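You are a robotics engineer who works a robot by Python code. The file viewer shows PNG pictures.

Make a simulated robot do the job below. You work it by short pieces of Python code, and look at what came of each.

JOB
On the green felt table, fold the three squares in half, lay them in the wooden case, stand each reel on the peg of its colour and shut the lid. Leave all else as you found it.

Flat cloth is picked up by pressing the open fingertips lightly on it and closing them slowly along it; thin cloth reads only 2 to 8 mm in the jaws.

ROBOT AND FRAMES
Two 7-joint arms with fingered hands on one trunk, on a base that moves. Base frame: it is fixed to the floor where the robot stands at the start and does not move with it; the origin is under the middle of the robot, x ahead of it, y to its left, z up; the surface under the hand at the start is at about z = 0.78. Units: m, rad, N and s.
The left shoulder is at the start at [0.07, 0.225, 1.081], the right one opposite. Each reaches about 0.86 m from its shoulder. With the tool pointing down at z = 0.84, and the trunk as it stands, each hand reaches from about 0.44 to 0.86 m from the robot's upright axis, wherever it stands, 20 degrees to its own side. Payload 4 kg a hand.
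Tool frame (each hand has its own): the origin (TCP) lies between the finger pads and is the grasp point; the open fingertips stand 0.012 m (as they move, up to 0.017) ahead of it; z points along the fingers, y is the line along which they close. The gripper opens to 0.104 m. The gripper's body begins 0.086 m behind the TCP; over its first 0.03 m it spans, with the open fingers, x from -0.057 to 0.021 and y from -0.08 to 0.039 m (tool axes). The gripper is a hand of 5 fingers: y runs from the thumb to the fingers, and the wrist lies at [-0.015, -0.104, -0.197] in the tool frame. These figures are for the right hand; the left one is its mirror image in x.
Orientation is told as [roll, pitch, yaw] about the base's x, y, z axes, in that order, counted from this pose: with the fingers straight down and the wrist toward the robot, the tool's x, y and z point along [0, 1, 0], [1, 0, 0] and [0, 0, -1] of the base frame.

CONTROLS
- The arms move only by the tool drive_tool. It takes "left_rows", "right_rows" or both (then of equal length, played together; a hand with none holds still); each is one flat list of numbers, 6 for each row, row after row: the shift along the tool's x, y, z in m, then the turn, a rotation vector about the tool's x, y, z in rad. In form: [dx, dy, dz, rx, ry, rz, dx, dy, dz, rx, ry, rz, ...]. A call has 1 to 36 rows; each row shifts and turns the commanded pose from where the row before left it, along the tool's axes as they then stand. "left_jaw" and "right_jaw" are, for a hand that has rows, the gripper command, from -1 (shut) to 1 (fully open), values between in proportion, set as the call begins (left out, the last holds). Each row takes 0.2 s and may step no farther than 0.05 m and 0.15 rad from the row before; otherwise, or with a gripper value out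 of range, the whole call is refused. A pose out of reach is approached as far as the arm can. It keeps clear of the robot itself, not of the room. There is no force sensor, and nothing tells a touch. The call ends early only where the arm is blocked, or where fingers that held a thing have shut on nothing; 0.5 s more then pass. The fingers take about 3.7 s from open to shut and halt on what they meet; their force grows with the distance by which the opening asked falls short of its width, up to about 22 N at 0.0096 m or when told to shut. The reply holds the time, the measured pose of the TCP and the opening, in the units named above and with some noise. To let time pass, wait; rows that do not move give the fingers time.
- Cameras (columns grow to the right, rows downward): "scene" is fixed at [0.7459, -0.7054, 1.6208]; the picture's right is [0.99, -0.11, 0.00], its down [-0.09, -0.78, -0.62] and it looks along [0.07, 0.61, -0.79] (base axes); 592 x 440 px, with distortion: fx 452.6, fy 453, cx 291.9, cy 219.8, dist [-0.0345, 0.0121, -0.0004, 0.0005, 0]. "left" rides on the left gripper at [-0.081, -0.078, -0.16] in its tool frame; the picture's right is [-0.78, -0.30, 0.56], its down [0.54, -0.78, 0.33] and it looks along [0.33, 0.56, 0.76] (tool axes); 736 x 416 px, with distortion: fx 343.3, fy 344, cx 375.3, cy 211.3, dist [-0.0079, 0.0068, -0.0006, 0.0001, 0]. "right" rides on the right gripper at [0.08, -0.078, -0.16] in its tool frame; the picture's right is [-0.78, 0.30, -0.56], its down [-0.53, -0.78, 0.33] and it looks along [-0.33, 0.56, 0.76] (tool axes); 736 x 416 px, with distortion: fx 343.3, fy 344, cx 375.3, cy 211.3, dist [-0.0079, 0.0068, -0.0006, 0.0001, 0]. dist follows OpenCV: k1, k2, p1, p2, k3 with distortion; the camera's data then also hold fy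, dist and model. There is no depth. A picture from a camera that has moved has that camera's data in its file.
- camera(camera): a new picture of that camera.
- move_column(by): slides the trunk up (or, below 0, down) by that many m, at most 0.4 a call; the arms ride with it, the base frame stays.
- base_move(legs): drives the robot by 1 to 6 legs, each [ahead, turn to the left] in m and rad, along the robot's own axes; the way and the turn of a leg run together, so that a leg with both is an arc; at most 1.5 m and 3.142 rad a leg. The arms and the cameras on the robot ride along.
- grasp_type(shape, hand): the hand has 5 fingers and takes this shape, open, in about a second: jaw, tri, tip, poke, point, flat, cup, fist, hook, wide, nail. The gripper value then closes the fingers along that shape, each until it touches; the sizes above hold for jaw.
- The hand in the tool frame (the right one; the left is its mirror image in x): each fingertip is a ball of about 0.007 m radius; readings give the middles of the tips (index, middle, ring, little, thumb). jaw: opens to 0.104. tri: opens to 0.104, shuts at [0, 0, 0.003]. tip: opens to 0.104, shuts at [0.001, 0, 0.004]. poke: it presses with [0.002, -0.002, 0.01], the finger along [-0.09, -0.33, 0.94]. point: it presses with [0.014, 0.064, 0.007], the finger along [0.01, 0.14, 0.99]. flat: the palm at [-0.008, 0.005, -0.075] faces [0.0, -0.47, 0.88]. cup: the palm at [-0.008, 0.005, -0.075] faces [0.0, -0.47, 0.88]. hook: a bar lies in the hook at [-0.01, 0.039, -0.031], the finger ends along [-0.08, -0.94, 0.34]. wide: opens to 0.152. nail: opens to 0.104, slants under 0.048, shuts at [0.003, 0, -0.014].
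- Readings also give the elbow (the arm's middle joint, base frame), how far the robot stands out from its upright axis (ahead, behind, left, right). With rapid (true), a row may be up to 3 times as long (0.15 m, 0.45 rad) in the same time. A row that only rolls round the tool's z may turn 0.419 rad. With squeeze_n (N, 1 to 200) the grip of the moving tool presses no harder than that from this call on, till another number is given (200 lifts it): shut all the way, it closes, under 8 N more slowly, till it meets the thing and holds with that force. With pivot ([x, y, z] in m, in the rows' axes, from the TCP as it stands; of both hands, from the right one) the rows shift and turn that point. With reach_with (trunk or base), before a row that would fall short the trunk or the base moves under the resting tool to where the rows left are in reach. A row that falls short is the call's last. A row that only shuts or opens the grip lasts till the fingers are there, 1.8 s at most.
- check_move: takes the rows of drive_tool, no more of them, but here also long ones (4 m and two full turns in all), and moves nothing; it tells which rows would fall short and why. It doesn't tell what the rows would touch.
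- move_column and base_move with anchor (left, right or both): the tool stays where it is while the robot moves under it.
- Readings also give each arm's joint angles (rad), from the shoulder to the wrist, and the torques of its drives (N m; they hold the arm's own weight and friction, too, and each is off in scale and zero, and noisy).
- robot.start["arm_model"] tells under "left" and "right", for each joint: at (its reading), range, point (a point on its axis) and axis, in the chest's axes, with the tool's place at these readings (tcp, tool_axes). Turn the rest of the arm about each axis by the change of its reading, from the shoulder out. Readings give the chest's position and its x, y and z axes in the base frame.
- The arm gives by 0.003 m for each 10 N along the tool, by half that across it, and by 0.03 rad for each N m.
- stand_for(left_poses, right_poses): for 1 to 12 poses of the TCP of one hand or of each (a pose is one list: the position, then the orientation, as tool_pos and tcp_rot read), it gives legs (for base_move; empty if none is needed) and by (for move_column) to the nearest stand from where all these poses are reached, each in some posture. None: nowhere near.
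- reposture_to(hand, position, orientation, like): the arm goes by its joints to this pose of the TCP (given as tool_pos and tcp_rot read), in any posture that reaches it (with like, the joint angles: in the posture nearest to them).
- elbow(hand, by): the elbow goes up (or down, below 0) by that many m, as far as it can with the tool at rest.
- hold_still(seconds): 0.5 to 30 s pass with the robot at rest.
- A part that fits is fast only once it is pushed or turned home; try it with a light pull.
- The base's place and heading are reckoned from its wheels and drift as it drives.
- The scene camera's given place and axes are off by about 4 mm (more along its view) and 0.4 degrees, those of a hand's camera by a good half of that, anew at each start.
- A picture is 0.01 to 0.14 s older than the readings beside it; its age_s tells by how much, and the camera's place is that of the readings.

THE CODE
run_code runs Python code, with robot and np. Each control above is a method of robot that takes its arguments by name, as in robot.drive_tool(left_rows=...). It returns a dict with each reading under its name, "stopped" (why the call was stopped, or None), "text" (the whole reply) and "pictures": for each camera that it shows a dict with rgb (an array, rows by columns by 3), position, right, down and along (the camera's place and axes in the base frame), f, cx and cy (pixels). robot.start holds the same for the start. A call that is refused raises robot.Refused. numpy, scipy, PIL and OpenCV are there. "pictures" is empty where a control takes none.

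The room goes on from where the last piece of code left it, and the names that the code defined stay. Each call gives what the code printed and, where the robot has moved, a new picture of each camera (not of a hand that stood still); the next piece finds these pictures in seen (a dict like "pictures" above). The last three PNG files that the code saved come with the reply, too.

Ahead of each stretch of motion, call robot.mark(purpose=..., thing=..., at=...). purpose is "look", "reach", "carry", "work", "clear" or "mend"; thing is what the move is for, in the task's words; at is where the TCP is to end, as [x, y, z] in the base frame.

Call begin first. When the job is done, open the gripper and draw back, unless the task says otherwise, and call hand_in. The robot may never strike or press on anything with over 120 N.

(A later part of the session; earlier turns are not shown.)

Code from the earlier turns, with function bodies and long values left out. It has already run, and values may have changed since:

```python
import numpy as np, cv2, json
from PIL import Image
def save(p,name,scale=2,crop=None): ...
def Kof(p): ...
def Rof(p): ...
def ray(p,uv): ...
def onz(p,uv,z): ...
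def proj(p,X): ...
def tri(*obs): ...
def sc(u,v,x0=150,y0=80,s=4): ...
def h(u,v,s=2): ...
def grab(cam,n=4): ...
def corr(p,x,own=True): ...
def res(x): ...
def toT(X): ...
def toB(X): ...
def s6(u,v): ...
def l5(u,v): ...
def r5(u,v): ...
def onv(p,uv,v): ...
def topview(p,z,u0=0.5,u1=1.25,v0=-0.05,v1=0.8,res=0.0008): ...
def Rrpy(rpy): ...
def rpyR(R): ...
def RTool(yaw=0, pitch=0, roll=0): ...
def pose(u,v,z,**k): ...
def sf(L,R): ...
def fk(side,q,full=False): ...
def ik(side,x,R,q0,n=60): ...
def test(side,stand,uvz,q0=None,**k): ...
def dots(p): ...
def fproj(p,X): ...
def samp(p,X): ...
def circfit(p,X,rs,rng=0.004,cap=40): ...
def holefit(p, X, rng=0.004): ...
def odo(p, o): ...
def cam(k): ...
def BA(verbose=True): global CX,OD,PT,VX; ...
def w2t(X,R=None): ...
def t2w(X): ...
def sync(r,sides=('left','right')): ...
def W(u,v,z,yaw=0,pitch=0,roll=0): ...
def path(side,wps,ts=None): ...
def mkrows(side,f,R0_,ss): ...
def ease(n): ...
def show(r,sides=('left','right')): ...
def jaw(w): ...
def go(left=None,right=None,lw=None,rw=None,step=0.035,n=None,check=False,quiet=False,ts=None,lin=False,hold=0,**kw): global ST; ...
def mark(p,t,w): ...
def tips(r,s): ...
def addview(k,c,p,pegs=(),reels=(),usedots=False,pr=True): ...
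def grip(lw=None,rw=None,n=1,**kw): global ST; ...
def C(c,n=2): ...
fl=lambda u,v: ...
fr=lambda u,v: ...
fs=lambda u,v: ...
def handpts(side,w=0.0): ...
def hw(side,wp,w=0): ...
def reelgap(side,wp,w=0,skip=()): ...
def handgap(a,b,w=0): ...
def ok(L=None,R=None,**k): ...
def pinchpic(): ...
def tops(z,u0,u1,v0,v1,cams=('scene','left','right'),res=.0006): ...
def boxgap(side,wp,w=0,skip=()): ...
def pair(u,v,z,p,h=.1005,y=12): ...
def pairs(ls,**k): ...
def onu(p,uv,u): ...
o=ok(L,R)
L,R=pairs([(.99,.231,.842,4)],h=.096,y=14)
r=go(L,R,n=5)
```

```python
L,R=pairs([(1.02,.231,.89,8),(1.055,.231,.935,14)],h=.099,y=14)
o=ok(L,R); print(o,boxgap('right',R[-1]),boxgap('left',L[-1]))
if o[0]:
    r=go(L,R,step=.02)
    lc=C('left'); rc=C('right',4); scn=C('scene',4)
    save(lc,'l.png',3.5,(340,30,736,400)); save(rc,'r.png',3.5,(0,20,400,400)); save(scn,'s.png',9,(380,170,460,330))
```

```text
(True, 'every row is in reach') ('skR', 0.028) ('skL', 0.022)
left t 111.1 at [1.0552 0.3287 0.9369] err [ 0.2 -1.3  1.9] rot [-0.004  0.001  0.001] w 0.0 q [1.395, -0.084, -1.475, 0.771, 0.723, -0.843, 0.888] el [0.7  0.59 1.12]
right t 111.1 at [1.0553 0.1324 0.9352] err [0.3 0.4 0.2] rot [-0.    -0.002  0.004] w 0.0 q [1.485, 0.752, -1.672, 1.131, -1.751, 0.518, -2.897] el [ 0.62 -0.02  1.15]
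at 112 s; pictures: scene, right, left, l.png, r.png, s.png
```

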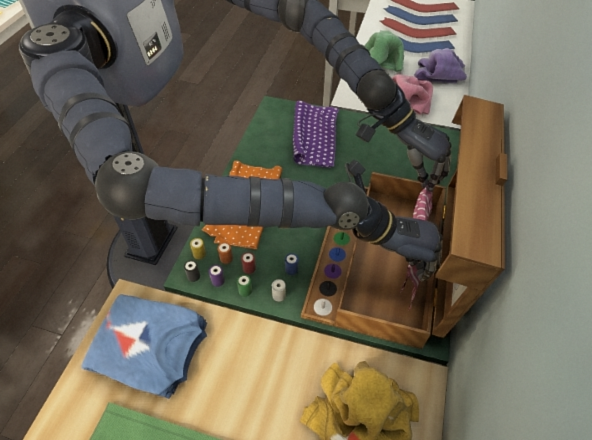

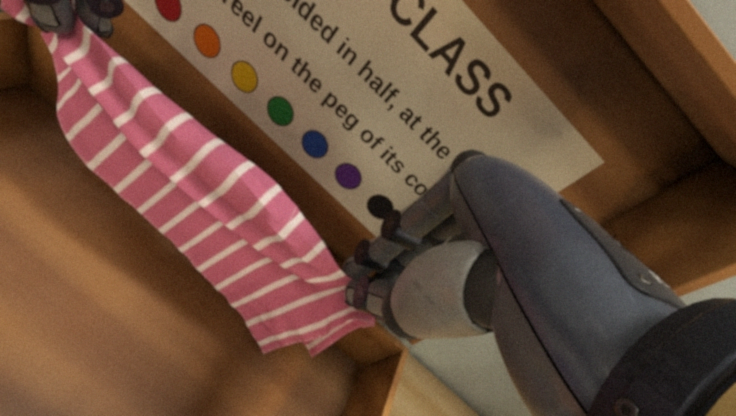

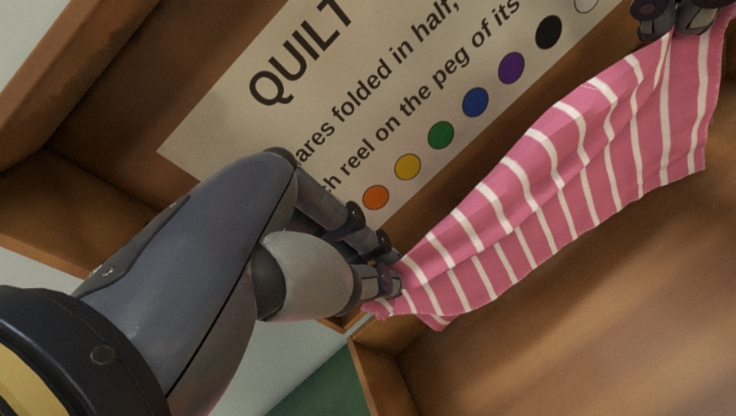

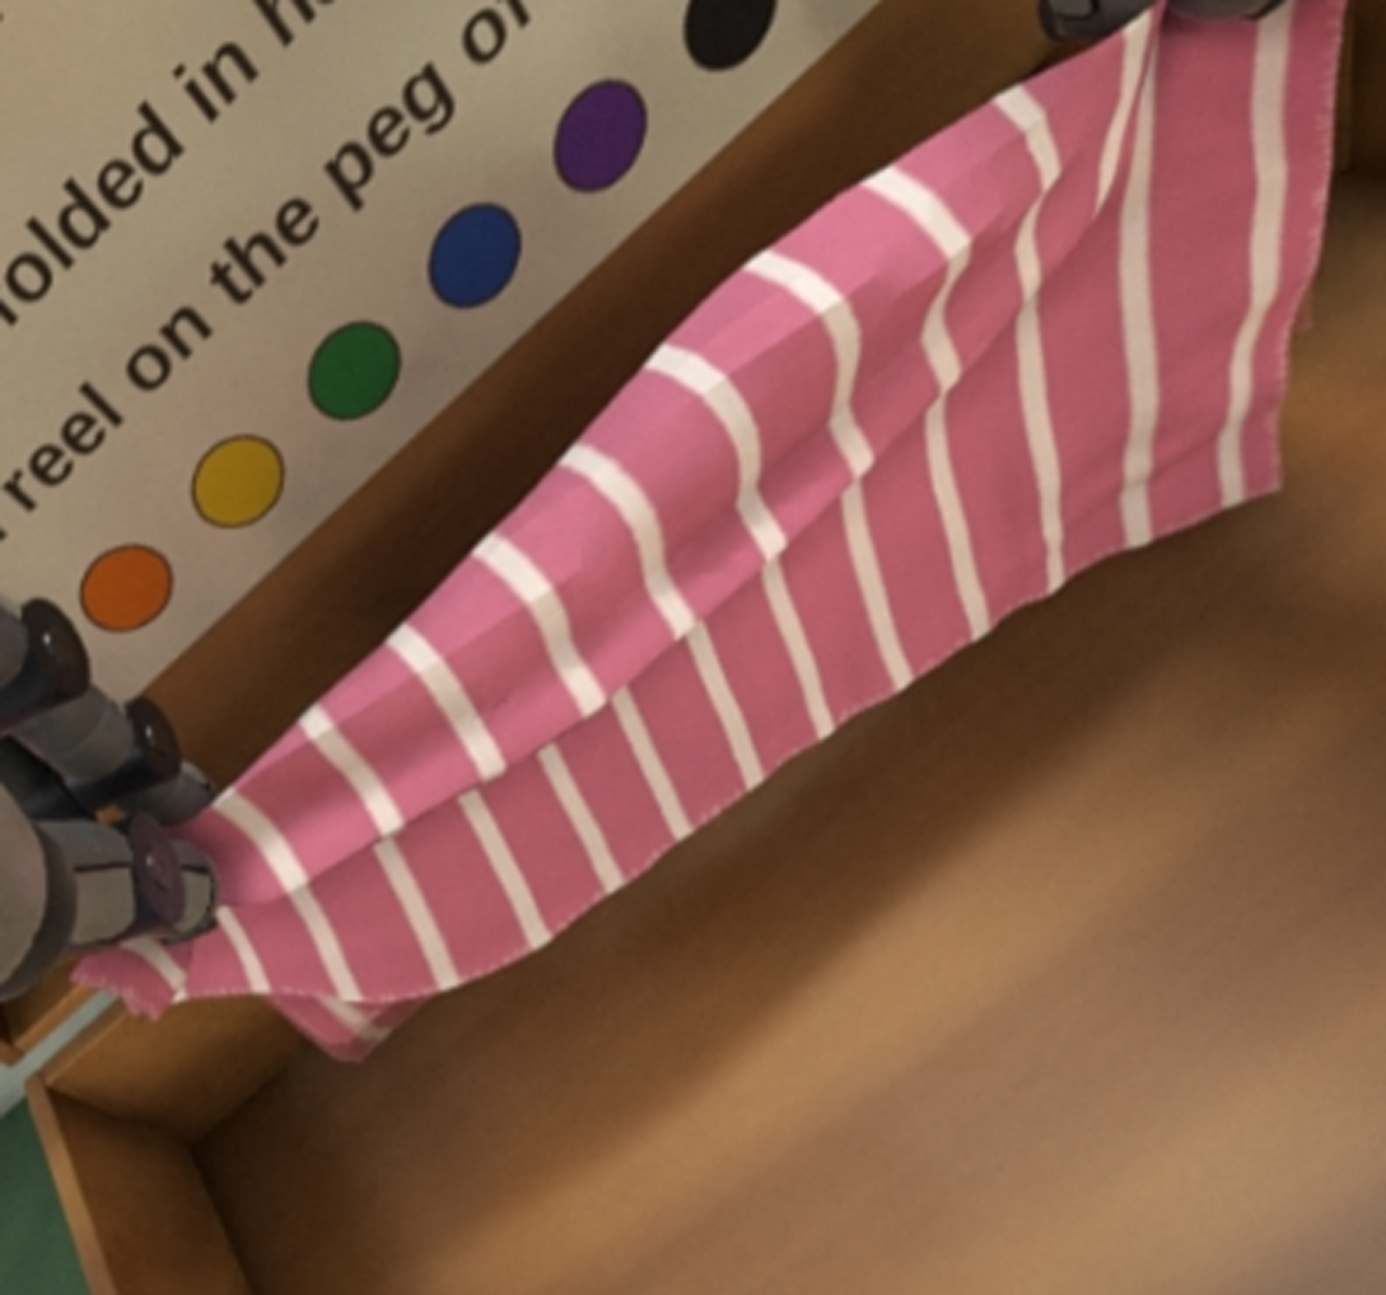

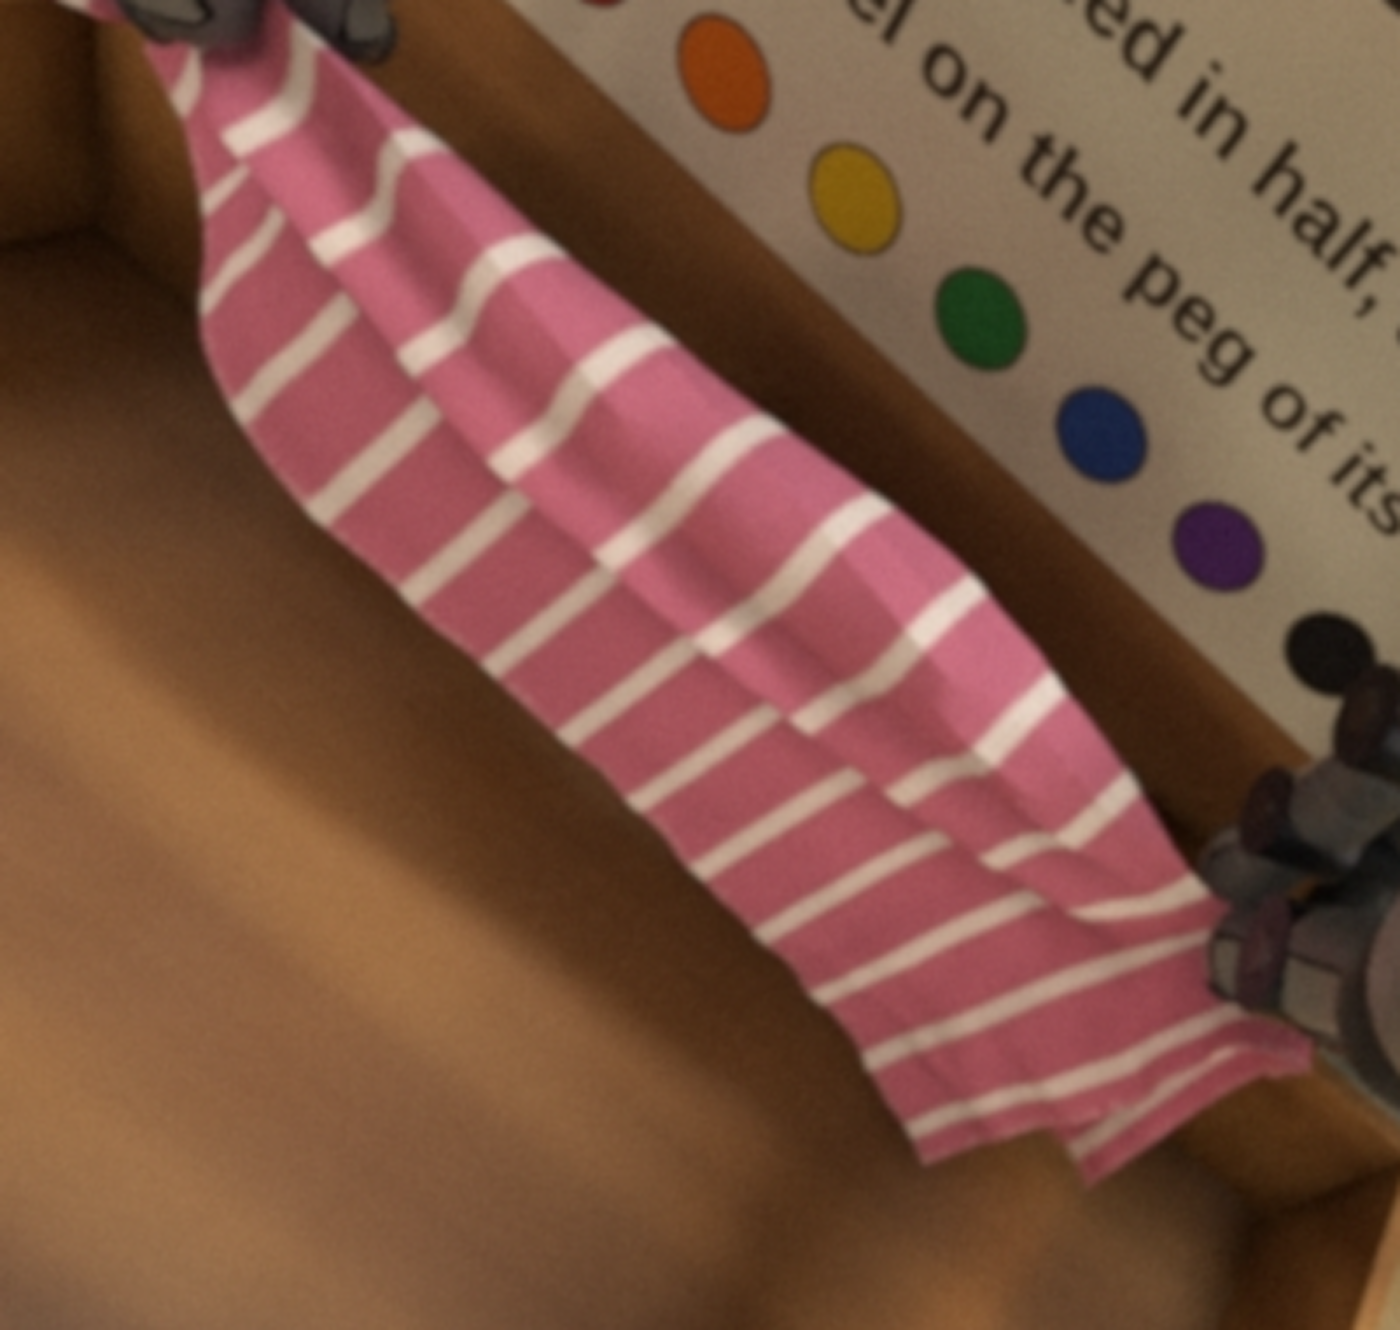

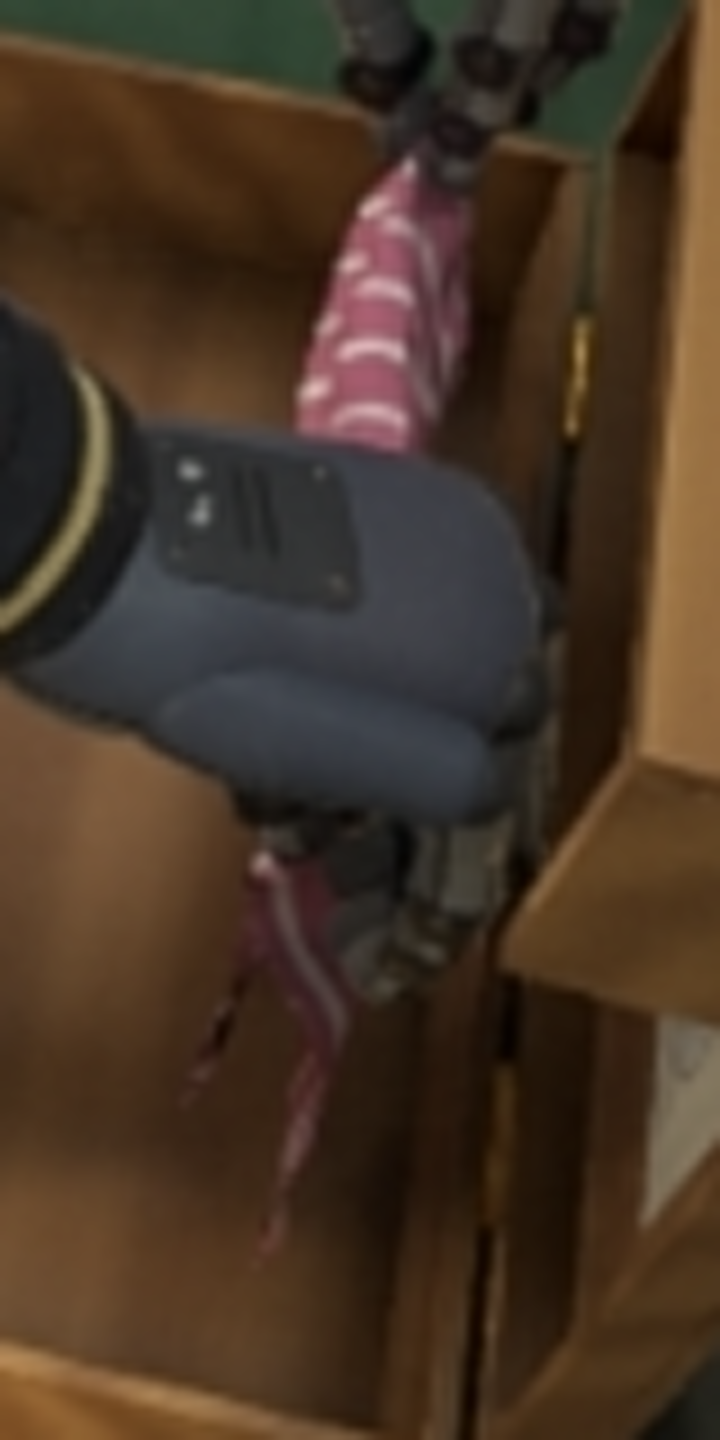

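```python
for n,o in {'nearR':[(lc,(705.7,170)),(rc,(263.4,352.3)),(scn,sc(185,1103,380,170,9))],'farR':[(rc,(310.9,358.6)),(lc,(713.7,122.9)),(scn,sc(260,1265,380,170,9))]}.items():
    X,e=tri(*o); print(n,toT(X),e)
print('farL',toT(onu(lc,(440,332.9),1.07)))
L,R=pairs([(1.0,.231,.936,14),(.958,.231,.925,14),(.96,.231,.90,16),(.985,.231,.875,19),(1.025,.231,.845,24),(1.058,.231,.824,28)],h=.098,y=14)
for a,b in zip(L,R): print(boxgap('left',a,.015),boxgap('right',b,.015))
print(ok(L,R,step=.016))
```

```text
nearR [1.0447 0.1338 0.8109] [array([-3. , -1.1]), array([-0.3, -0.2]), array([-0.9,  0.2])]
farR [1.0664 0.0986 0.8094] [array([ 0.2, -1.5]), array([-1. , -0.5]), array([-0.9,  0.2])]
farL [1.07   0.3488 0.8221]
('skL', 0.052) ('skR', 0.056)
('wallL', 0.086) ('front', 0.089)
('front', 0.063) ('front', 0.063)
('wallL', 0.047) ('front', 0.049)
('wallL', 0.033) ('wallR', 0.038)
('back', 0.007) ('back', 0.007)
(True, 'every row is in reach')
at 112 s; pictures: scene
```

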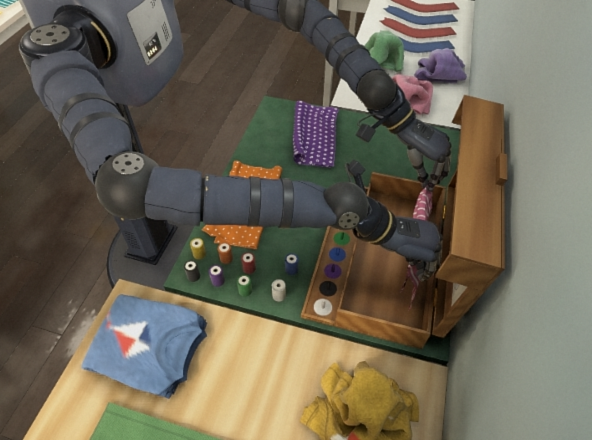

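```python
mark('carry','pink square',R[-1])
L,R=pairs([(1.0,.231,.936,14),(.957,.231,.925,14),(.96,.231,.90,16),(.985,.231,.875,19),(1.025,.231,.845,24),(1.056,.231,.824,28)],h=.098,y=14)
r=go(L,R,step=.014)
save(C('scene',3),'s.png',6,(300,160,480,350))
Image.fromarray(np.vstack([topview(C(c),.793,.88,1.13,.03,.43,.0004) for c in('right','left')])).save('top.png')
```

```text
left t 116.1 at [1.0559 0.3288 0.8248] err [-0.1 -0.2  0.8] rot [-0.001 -0.001  0.001] w 0.0 q [1.15, -0.094, -1.588, 0.707, 0.04, -0.588, 1.459] el [0.68 0.59 1.05]
right t 116.1 at [1.0562 0.1336 0.8232] err [ 0.2  0.6 -0.8] rot [-0.004  0.     0.002] w 0.0 q [1.094, 0.719, -1.468, 1.045, -2.606, 0.11, -2.285] el [ 0.6  -0.01  1.06]
at 116 s; pictures: scene, right, left, s.png, top.png
```

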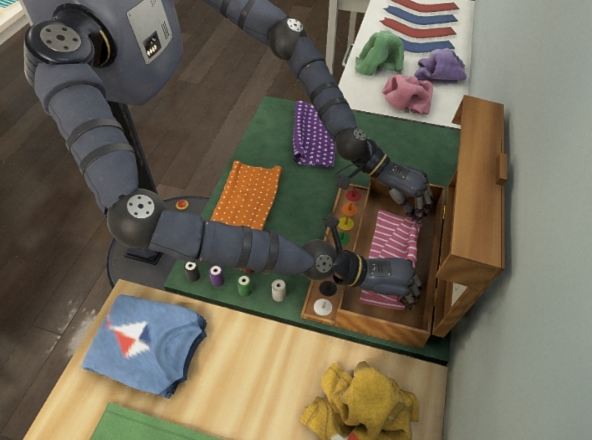

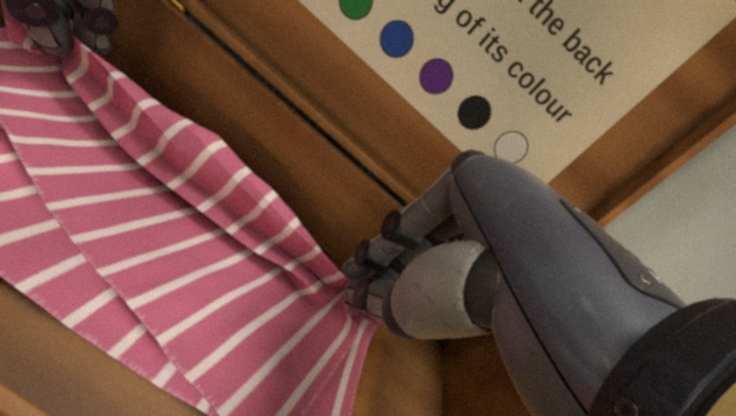

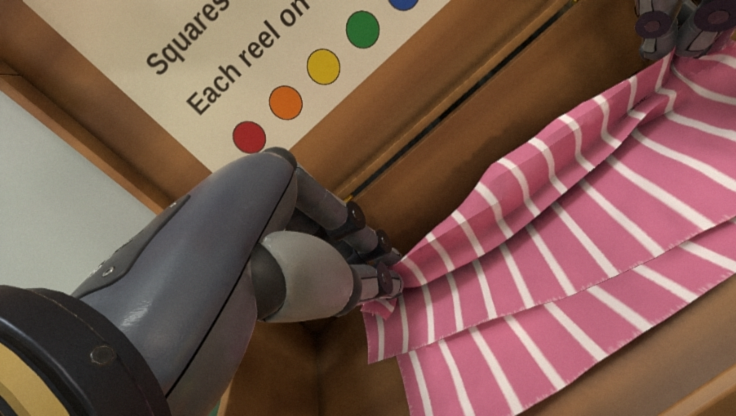

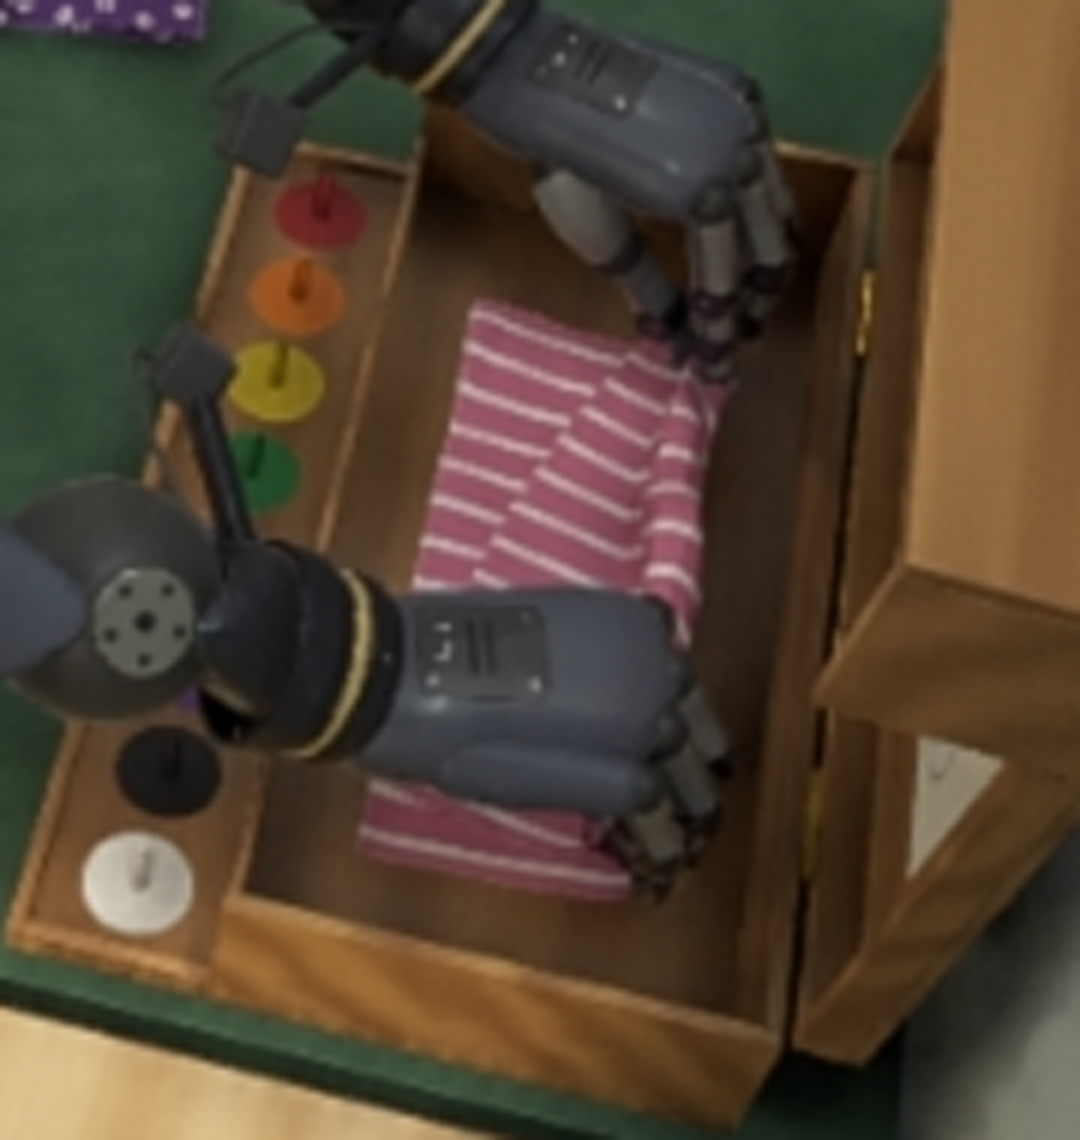

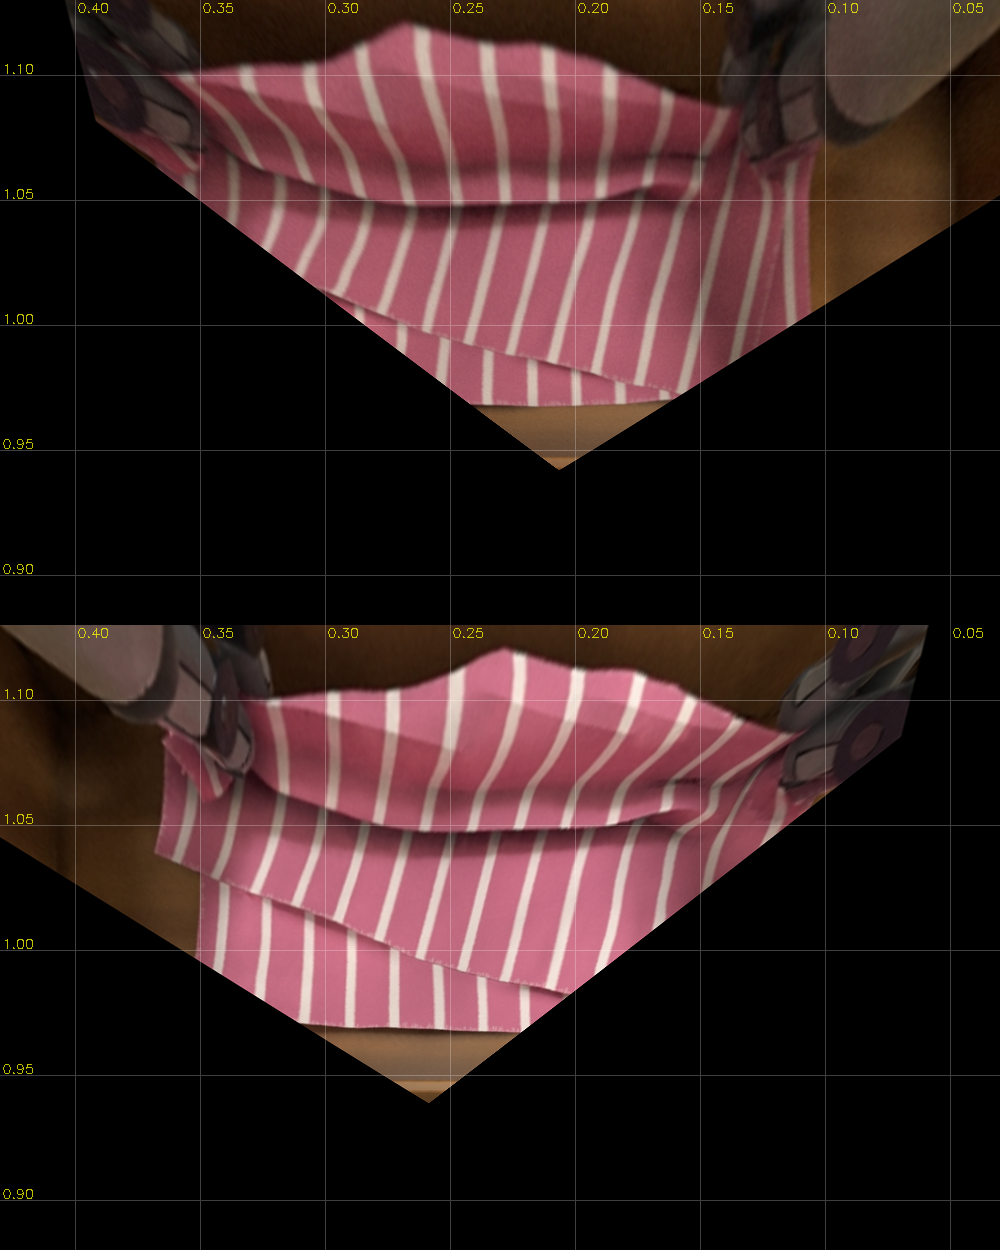

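```python
mark('clear','pink square',W(1.04,.135,.85,14))
r=grip(.014,.014,squeeze_n=200)
L,R=pairs([(1.056,.231,.845,26),(1.04,.231,.868,18)],h=.098,y=14)
r=go(L,R,step=.02)
save(C('scene',3),'s.png',6,(300,160,480,350))
Image.fromarray(np.vstack([topview(C(c),.793,.93,1.13,.06,.42,.0003) for c in('right','left')])).save('top.png')
```

```text
left t 117.3 at [1.0561 0.3294 0.8249] err [0.1 0.4 0.9] rot [-0.001 -0.001  0.001] w 0.0143 q [1.15, -0.093, -1.588, 0.709, 0.04, -0.59, 1.459] el [0.68 0.59 1.05]
right t 117.3 at [1.0562 0.1333 0.8234] err [ 0.2  0.3 -0.6] rot [-0.004  0.     0.002] w 0.0147 q [1.093, 0.721, -1.466, 1.047, -2.606, 0.112, -2.286] el [ 0.6  -0.01  1.06]
left t 118.6 at [1.0403 0.3294 0.869 ] err [0.3 0.4 1. ] rot [0.003 0.001 0.   ] w 0.0143 q [1.286, -0.051, -1.592, 0.843, 0.497, -0.752, 1.143] el [0.69 0.61 1.09]
right t 118.6 at [1.0403 0.1332 0.8677] err [ 0.3  0.2 -0.3] rot [-0.003 -0.001  0.001] w 0.0145 q [1.464, 0.759, -1.918, 1.178, -2.068, 0.236, -2.478] el [ 0.62 -0.02  1.15]
at 119 s; pictures: scene, right, left, s.png, top.png
```

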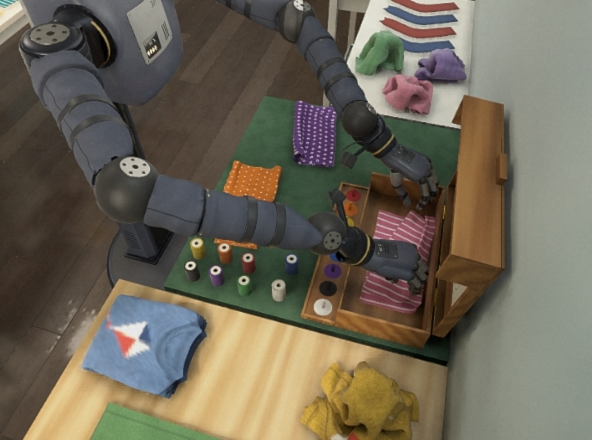

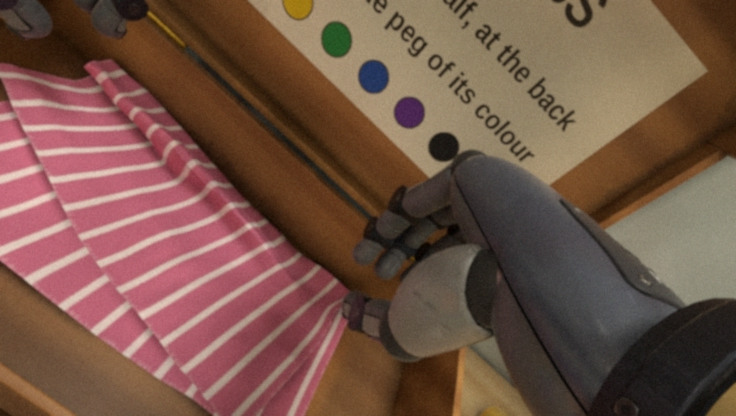

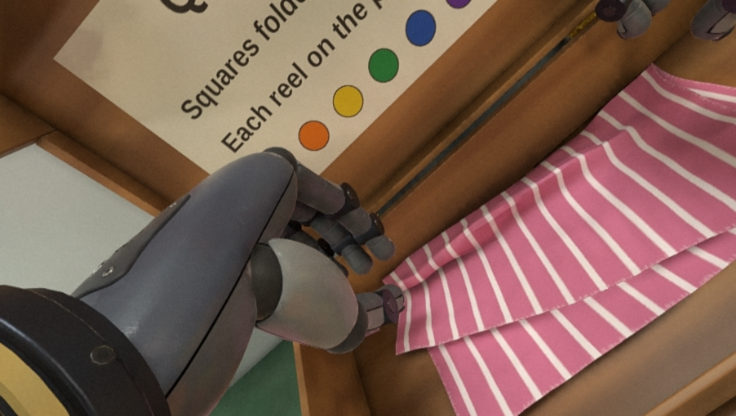

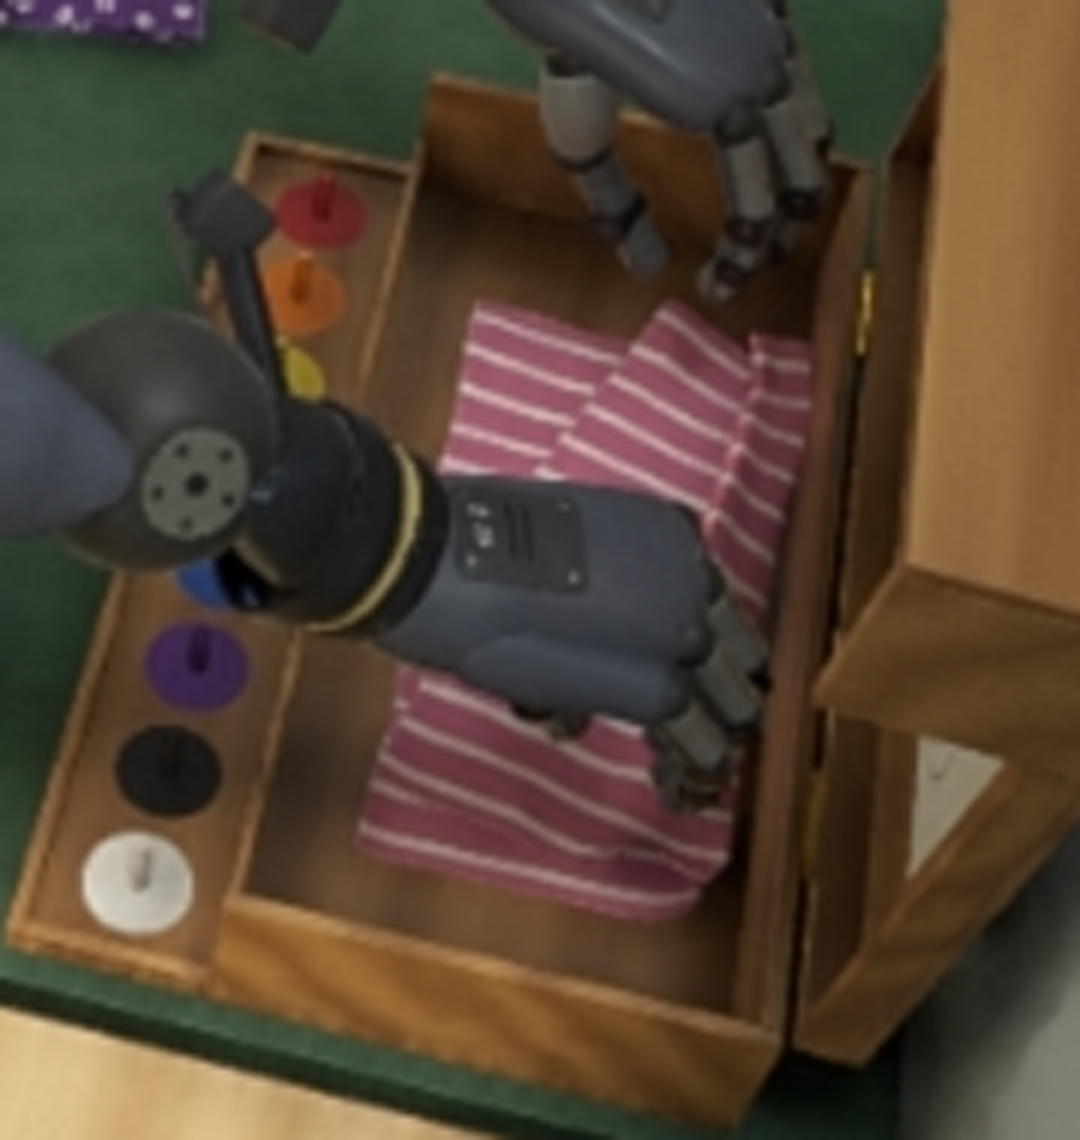

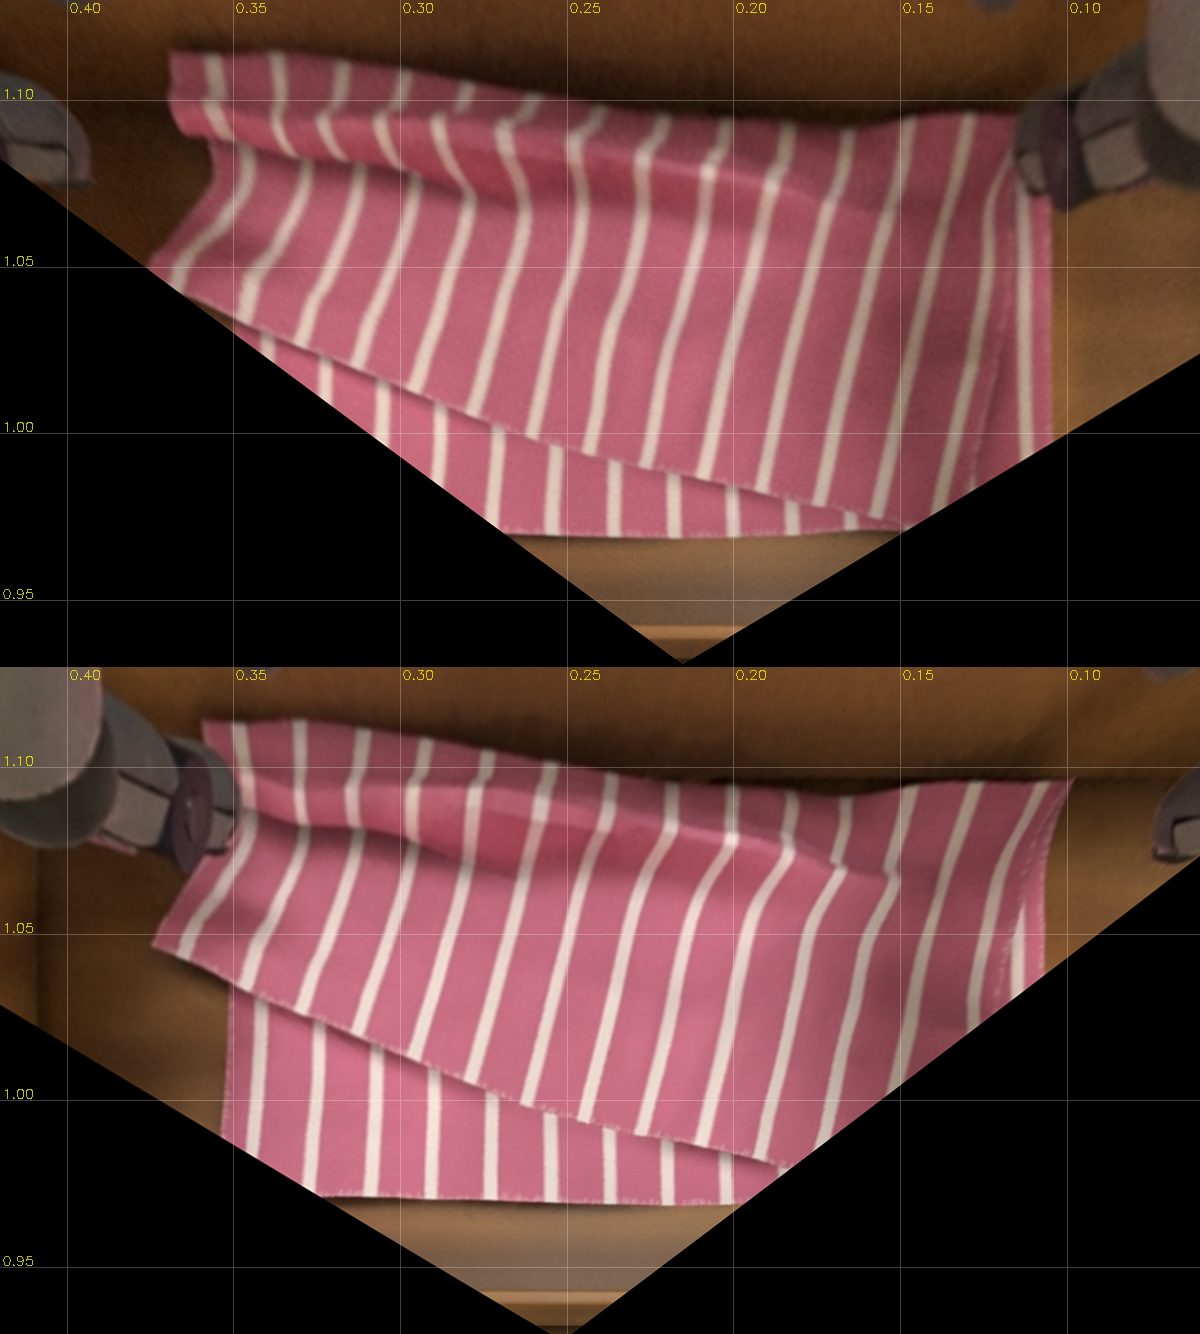

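```python
def TT(side,u,v,z,yaw,pitch,roll=0,tip=(0,-.015,.003)):
    R_=RTool(yaw,pitch,roll); return w2t(toB([u,v,z])-R_@np.array(tip),R_)
L=[TT('left',1.042,.327,.82,-20,20),TT('left',1.042,.327,.7978,-20,20)]; R=[TT('right',.995,.152,.82,20,12),TT('right',.992,.152,.7985,20,10)]
L2=[TT('left',1.008,.317,.7978,-20,17)]; R2=[TT('right',.993,.140,.7985,20,10)]
L3=[TT('left',.976,.307,.7978,-20,13)]; R3=[TT('right',.994,.128,.7985,20,10)]
for a,b in zip(L+L2+L3,R+R2+R3): print(boxgap('left',a,.014),boxgap('right',b,.014),handgap(a,b))
o=ok(L+L2+L3,R+R2+R3); print(o)
if o[0]:
    mark('mend','pink square',L3[0])
    r=go(L,R,step=.018)
    for s in('left','right'): print(tips(r,s)[4])
    r=go(L2,R2,n=6)
    Image.fromarray(np.vstack([topview(C(c),.793,.93,1.13,.06,.42,.0004) for c in('scene','left')])).save('top.png')
```

```text
('back', 0.004) ('front', 0.036) 0.046
('back', 0.001) ('front', 0.023) 0.044
('front', 0.029) ('front', 0.024) 0.039
('front', 0.007) ('front', 0.025) 0.041
(True, 'every row is in reach')
left t 120.3 at [1.0544 0.3223 0.8068] err [ 0.1 -0.2  1.1] rot [-0.001 -0.001  0.002] w 0.0143 q [1.178, -0.171, -1.602, 0.504, 0.492, -0.429, 1.021] el [0.68 0.57 1.06]
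right t 120.3 at [1.0056 0.1577 0.8038] err [ 0.2  0.9 -0.3] rot [ 0.002  0.    -0.001] w 0.0145 q [1.466, 0.681, -2.089, 1.147, -1.672, 0.195, -2.812] el [ 0.64 -0.    1.14]
[1.0424 0.3263 0.7992]
[0.9923 0.1528 0.7976]
left t 121.9 at [1.0214 0.3132 0.8056] err [0.7 0.8 0.5] rot [-0.004 -0.     0.002] w 0.0143 q [1.171, -0.091, -1.59, 0.744, 0.438, -0.593, 1.091] el [0.68 0.59 1.05]
right t 121.9 at [1.0061 0.1451 0.8036] err [-0.3  0.2 -0.5] rot [ 0.002  0.    -0.001] w 0.0145 q [1.445, 0.703, -2.053, 1.127, -1.553, 0.204, -2.965] el [ 0.63 -0.01  1.14]
at 122 s; pictures: scene, right, left, top.png
```

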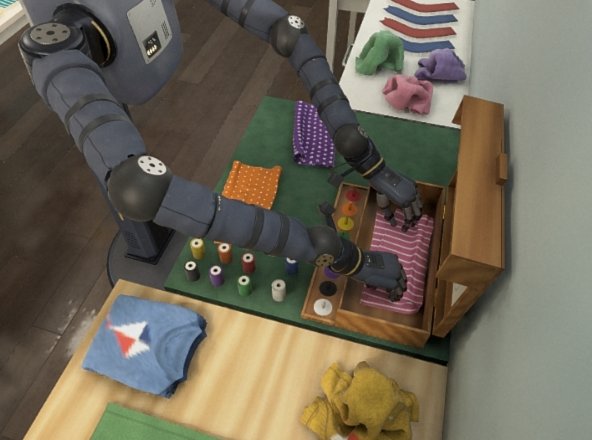

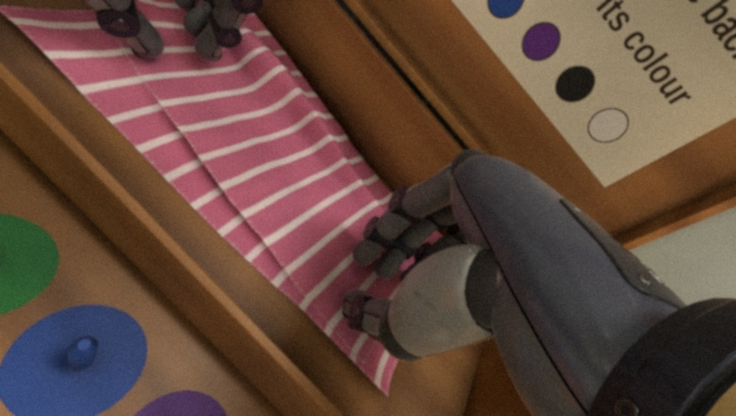

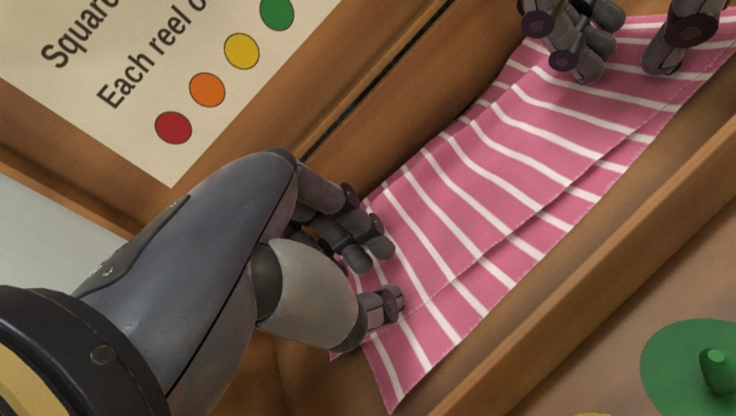

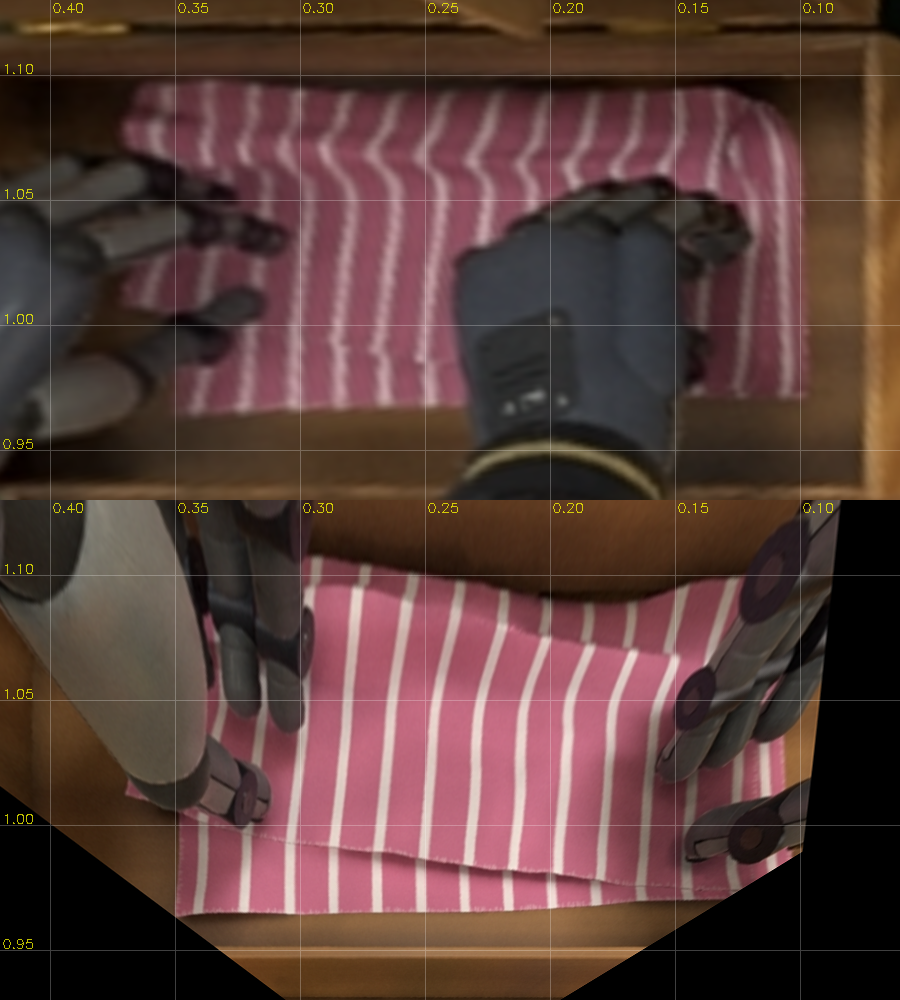

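```python
L3=[TT('left',.975,.306,.7978,-20,12)]; R3=[TT('right',.991,.129,.7985,20,10)]
o=ok(L3,R3,n=6); print(o,boxgap('left',L3[0],.014))
if not o[0]:
    R3=[TT('right',.991,.129,.7985,16,10)]; o=ok(L3,R3,n=6); print(o)
if o[0]:
    r=go(L3,R3,n=6)
    mark('clear','pink square',W(.98,.15,.88,14))
    r=go([W(.985,.305,.835,-19,10),W(.975,.335,.885,-16,6)],[W(1.0,.138,.835,17,10),W(.98,.15,.885,14,6)],step=.03)
    save(C('scene',3),'s.png',6,(300,160,480,350))
    Image.fromarray(np.vstack([topview(C(c),.793,.93,1.13,.06,.42,.0003) for c in('right','left')])).save('top.png')
```

```text
(True, 'every row is in reach') ('front', 0.007)
left t 123.7 at [0.9887 0.3015 0.8047] err [0.5 0.3 0.8] rot [-0.002 -0.003  0.001] w 0.015 q [1.194, -0.079, -1.621, 0.86, 0.531, -0.723, 1.08] el [0.68 0.6  1.06]
right t 123.7 at [1.0045 0.1344 0.8036] err [ 0.1  0.5 -0.5] rot [-0.    -0.    -0.004] w 0.0156 q [1.386, 0.74, -1.934, 1.126, -1.578, 0.253, -3.028] el [ 0.62 -0.02  1.13]
left t 125.3 at [0.9751 0.3354 0.8856] err [0.1 0.4 0.6] rot [-0.004  0.     0.001] w 0.015 q [1.337, 0.056, -1.552, 1.121, 0.733, -0.998, 1.026] el [0.7  0.64 1.1 ]
right t 125.3 at [0.9799 0.1507 0.8847] err [-0.1  0.7 -0.3] rot [-0.004 -0.003 -0.005] w 0.0156 q [1.604, 0.826, -1.976, 1.417, -1.944, 0.518, -2.501] el [ 0.61 -0.04  1.18]
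at 125 s; pictures: scene, right, left, s.png, top.png
```

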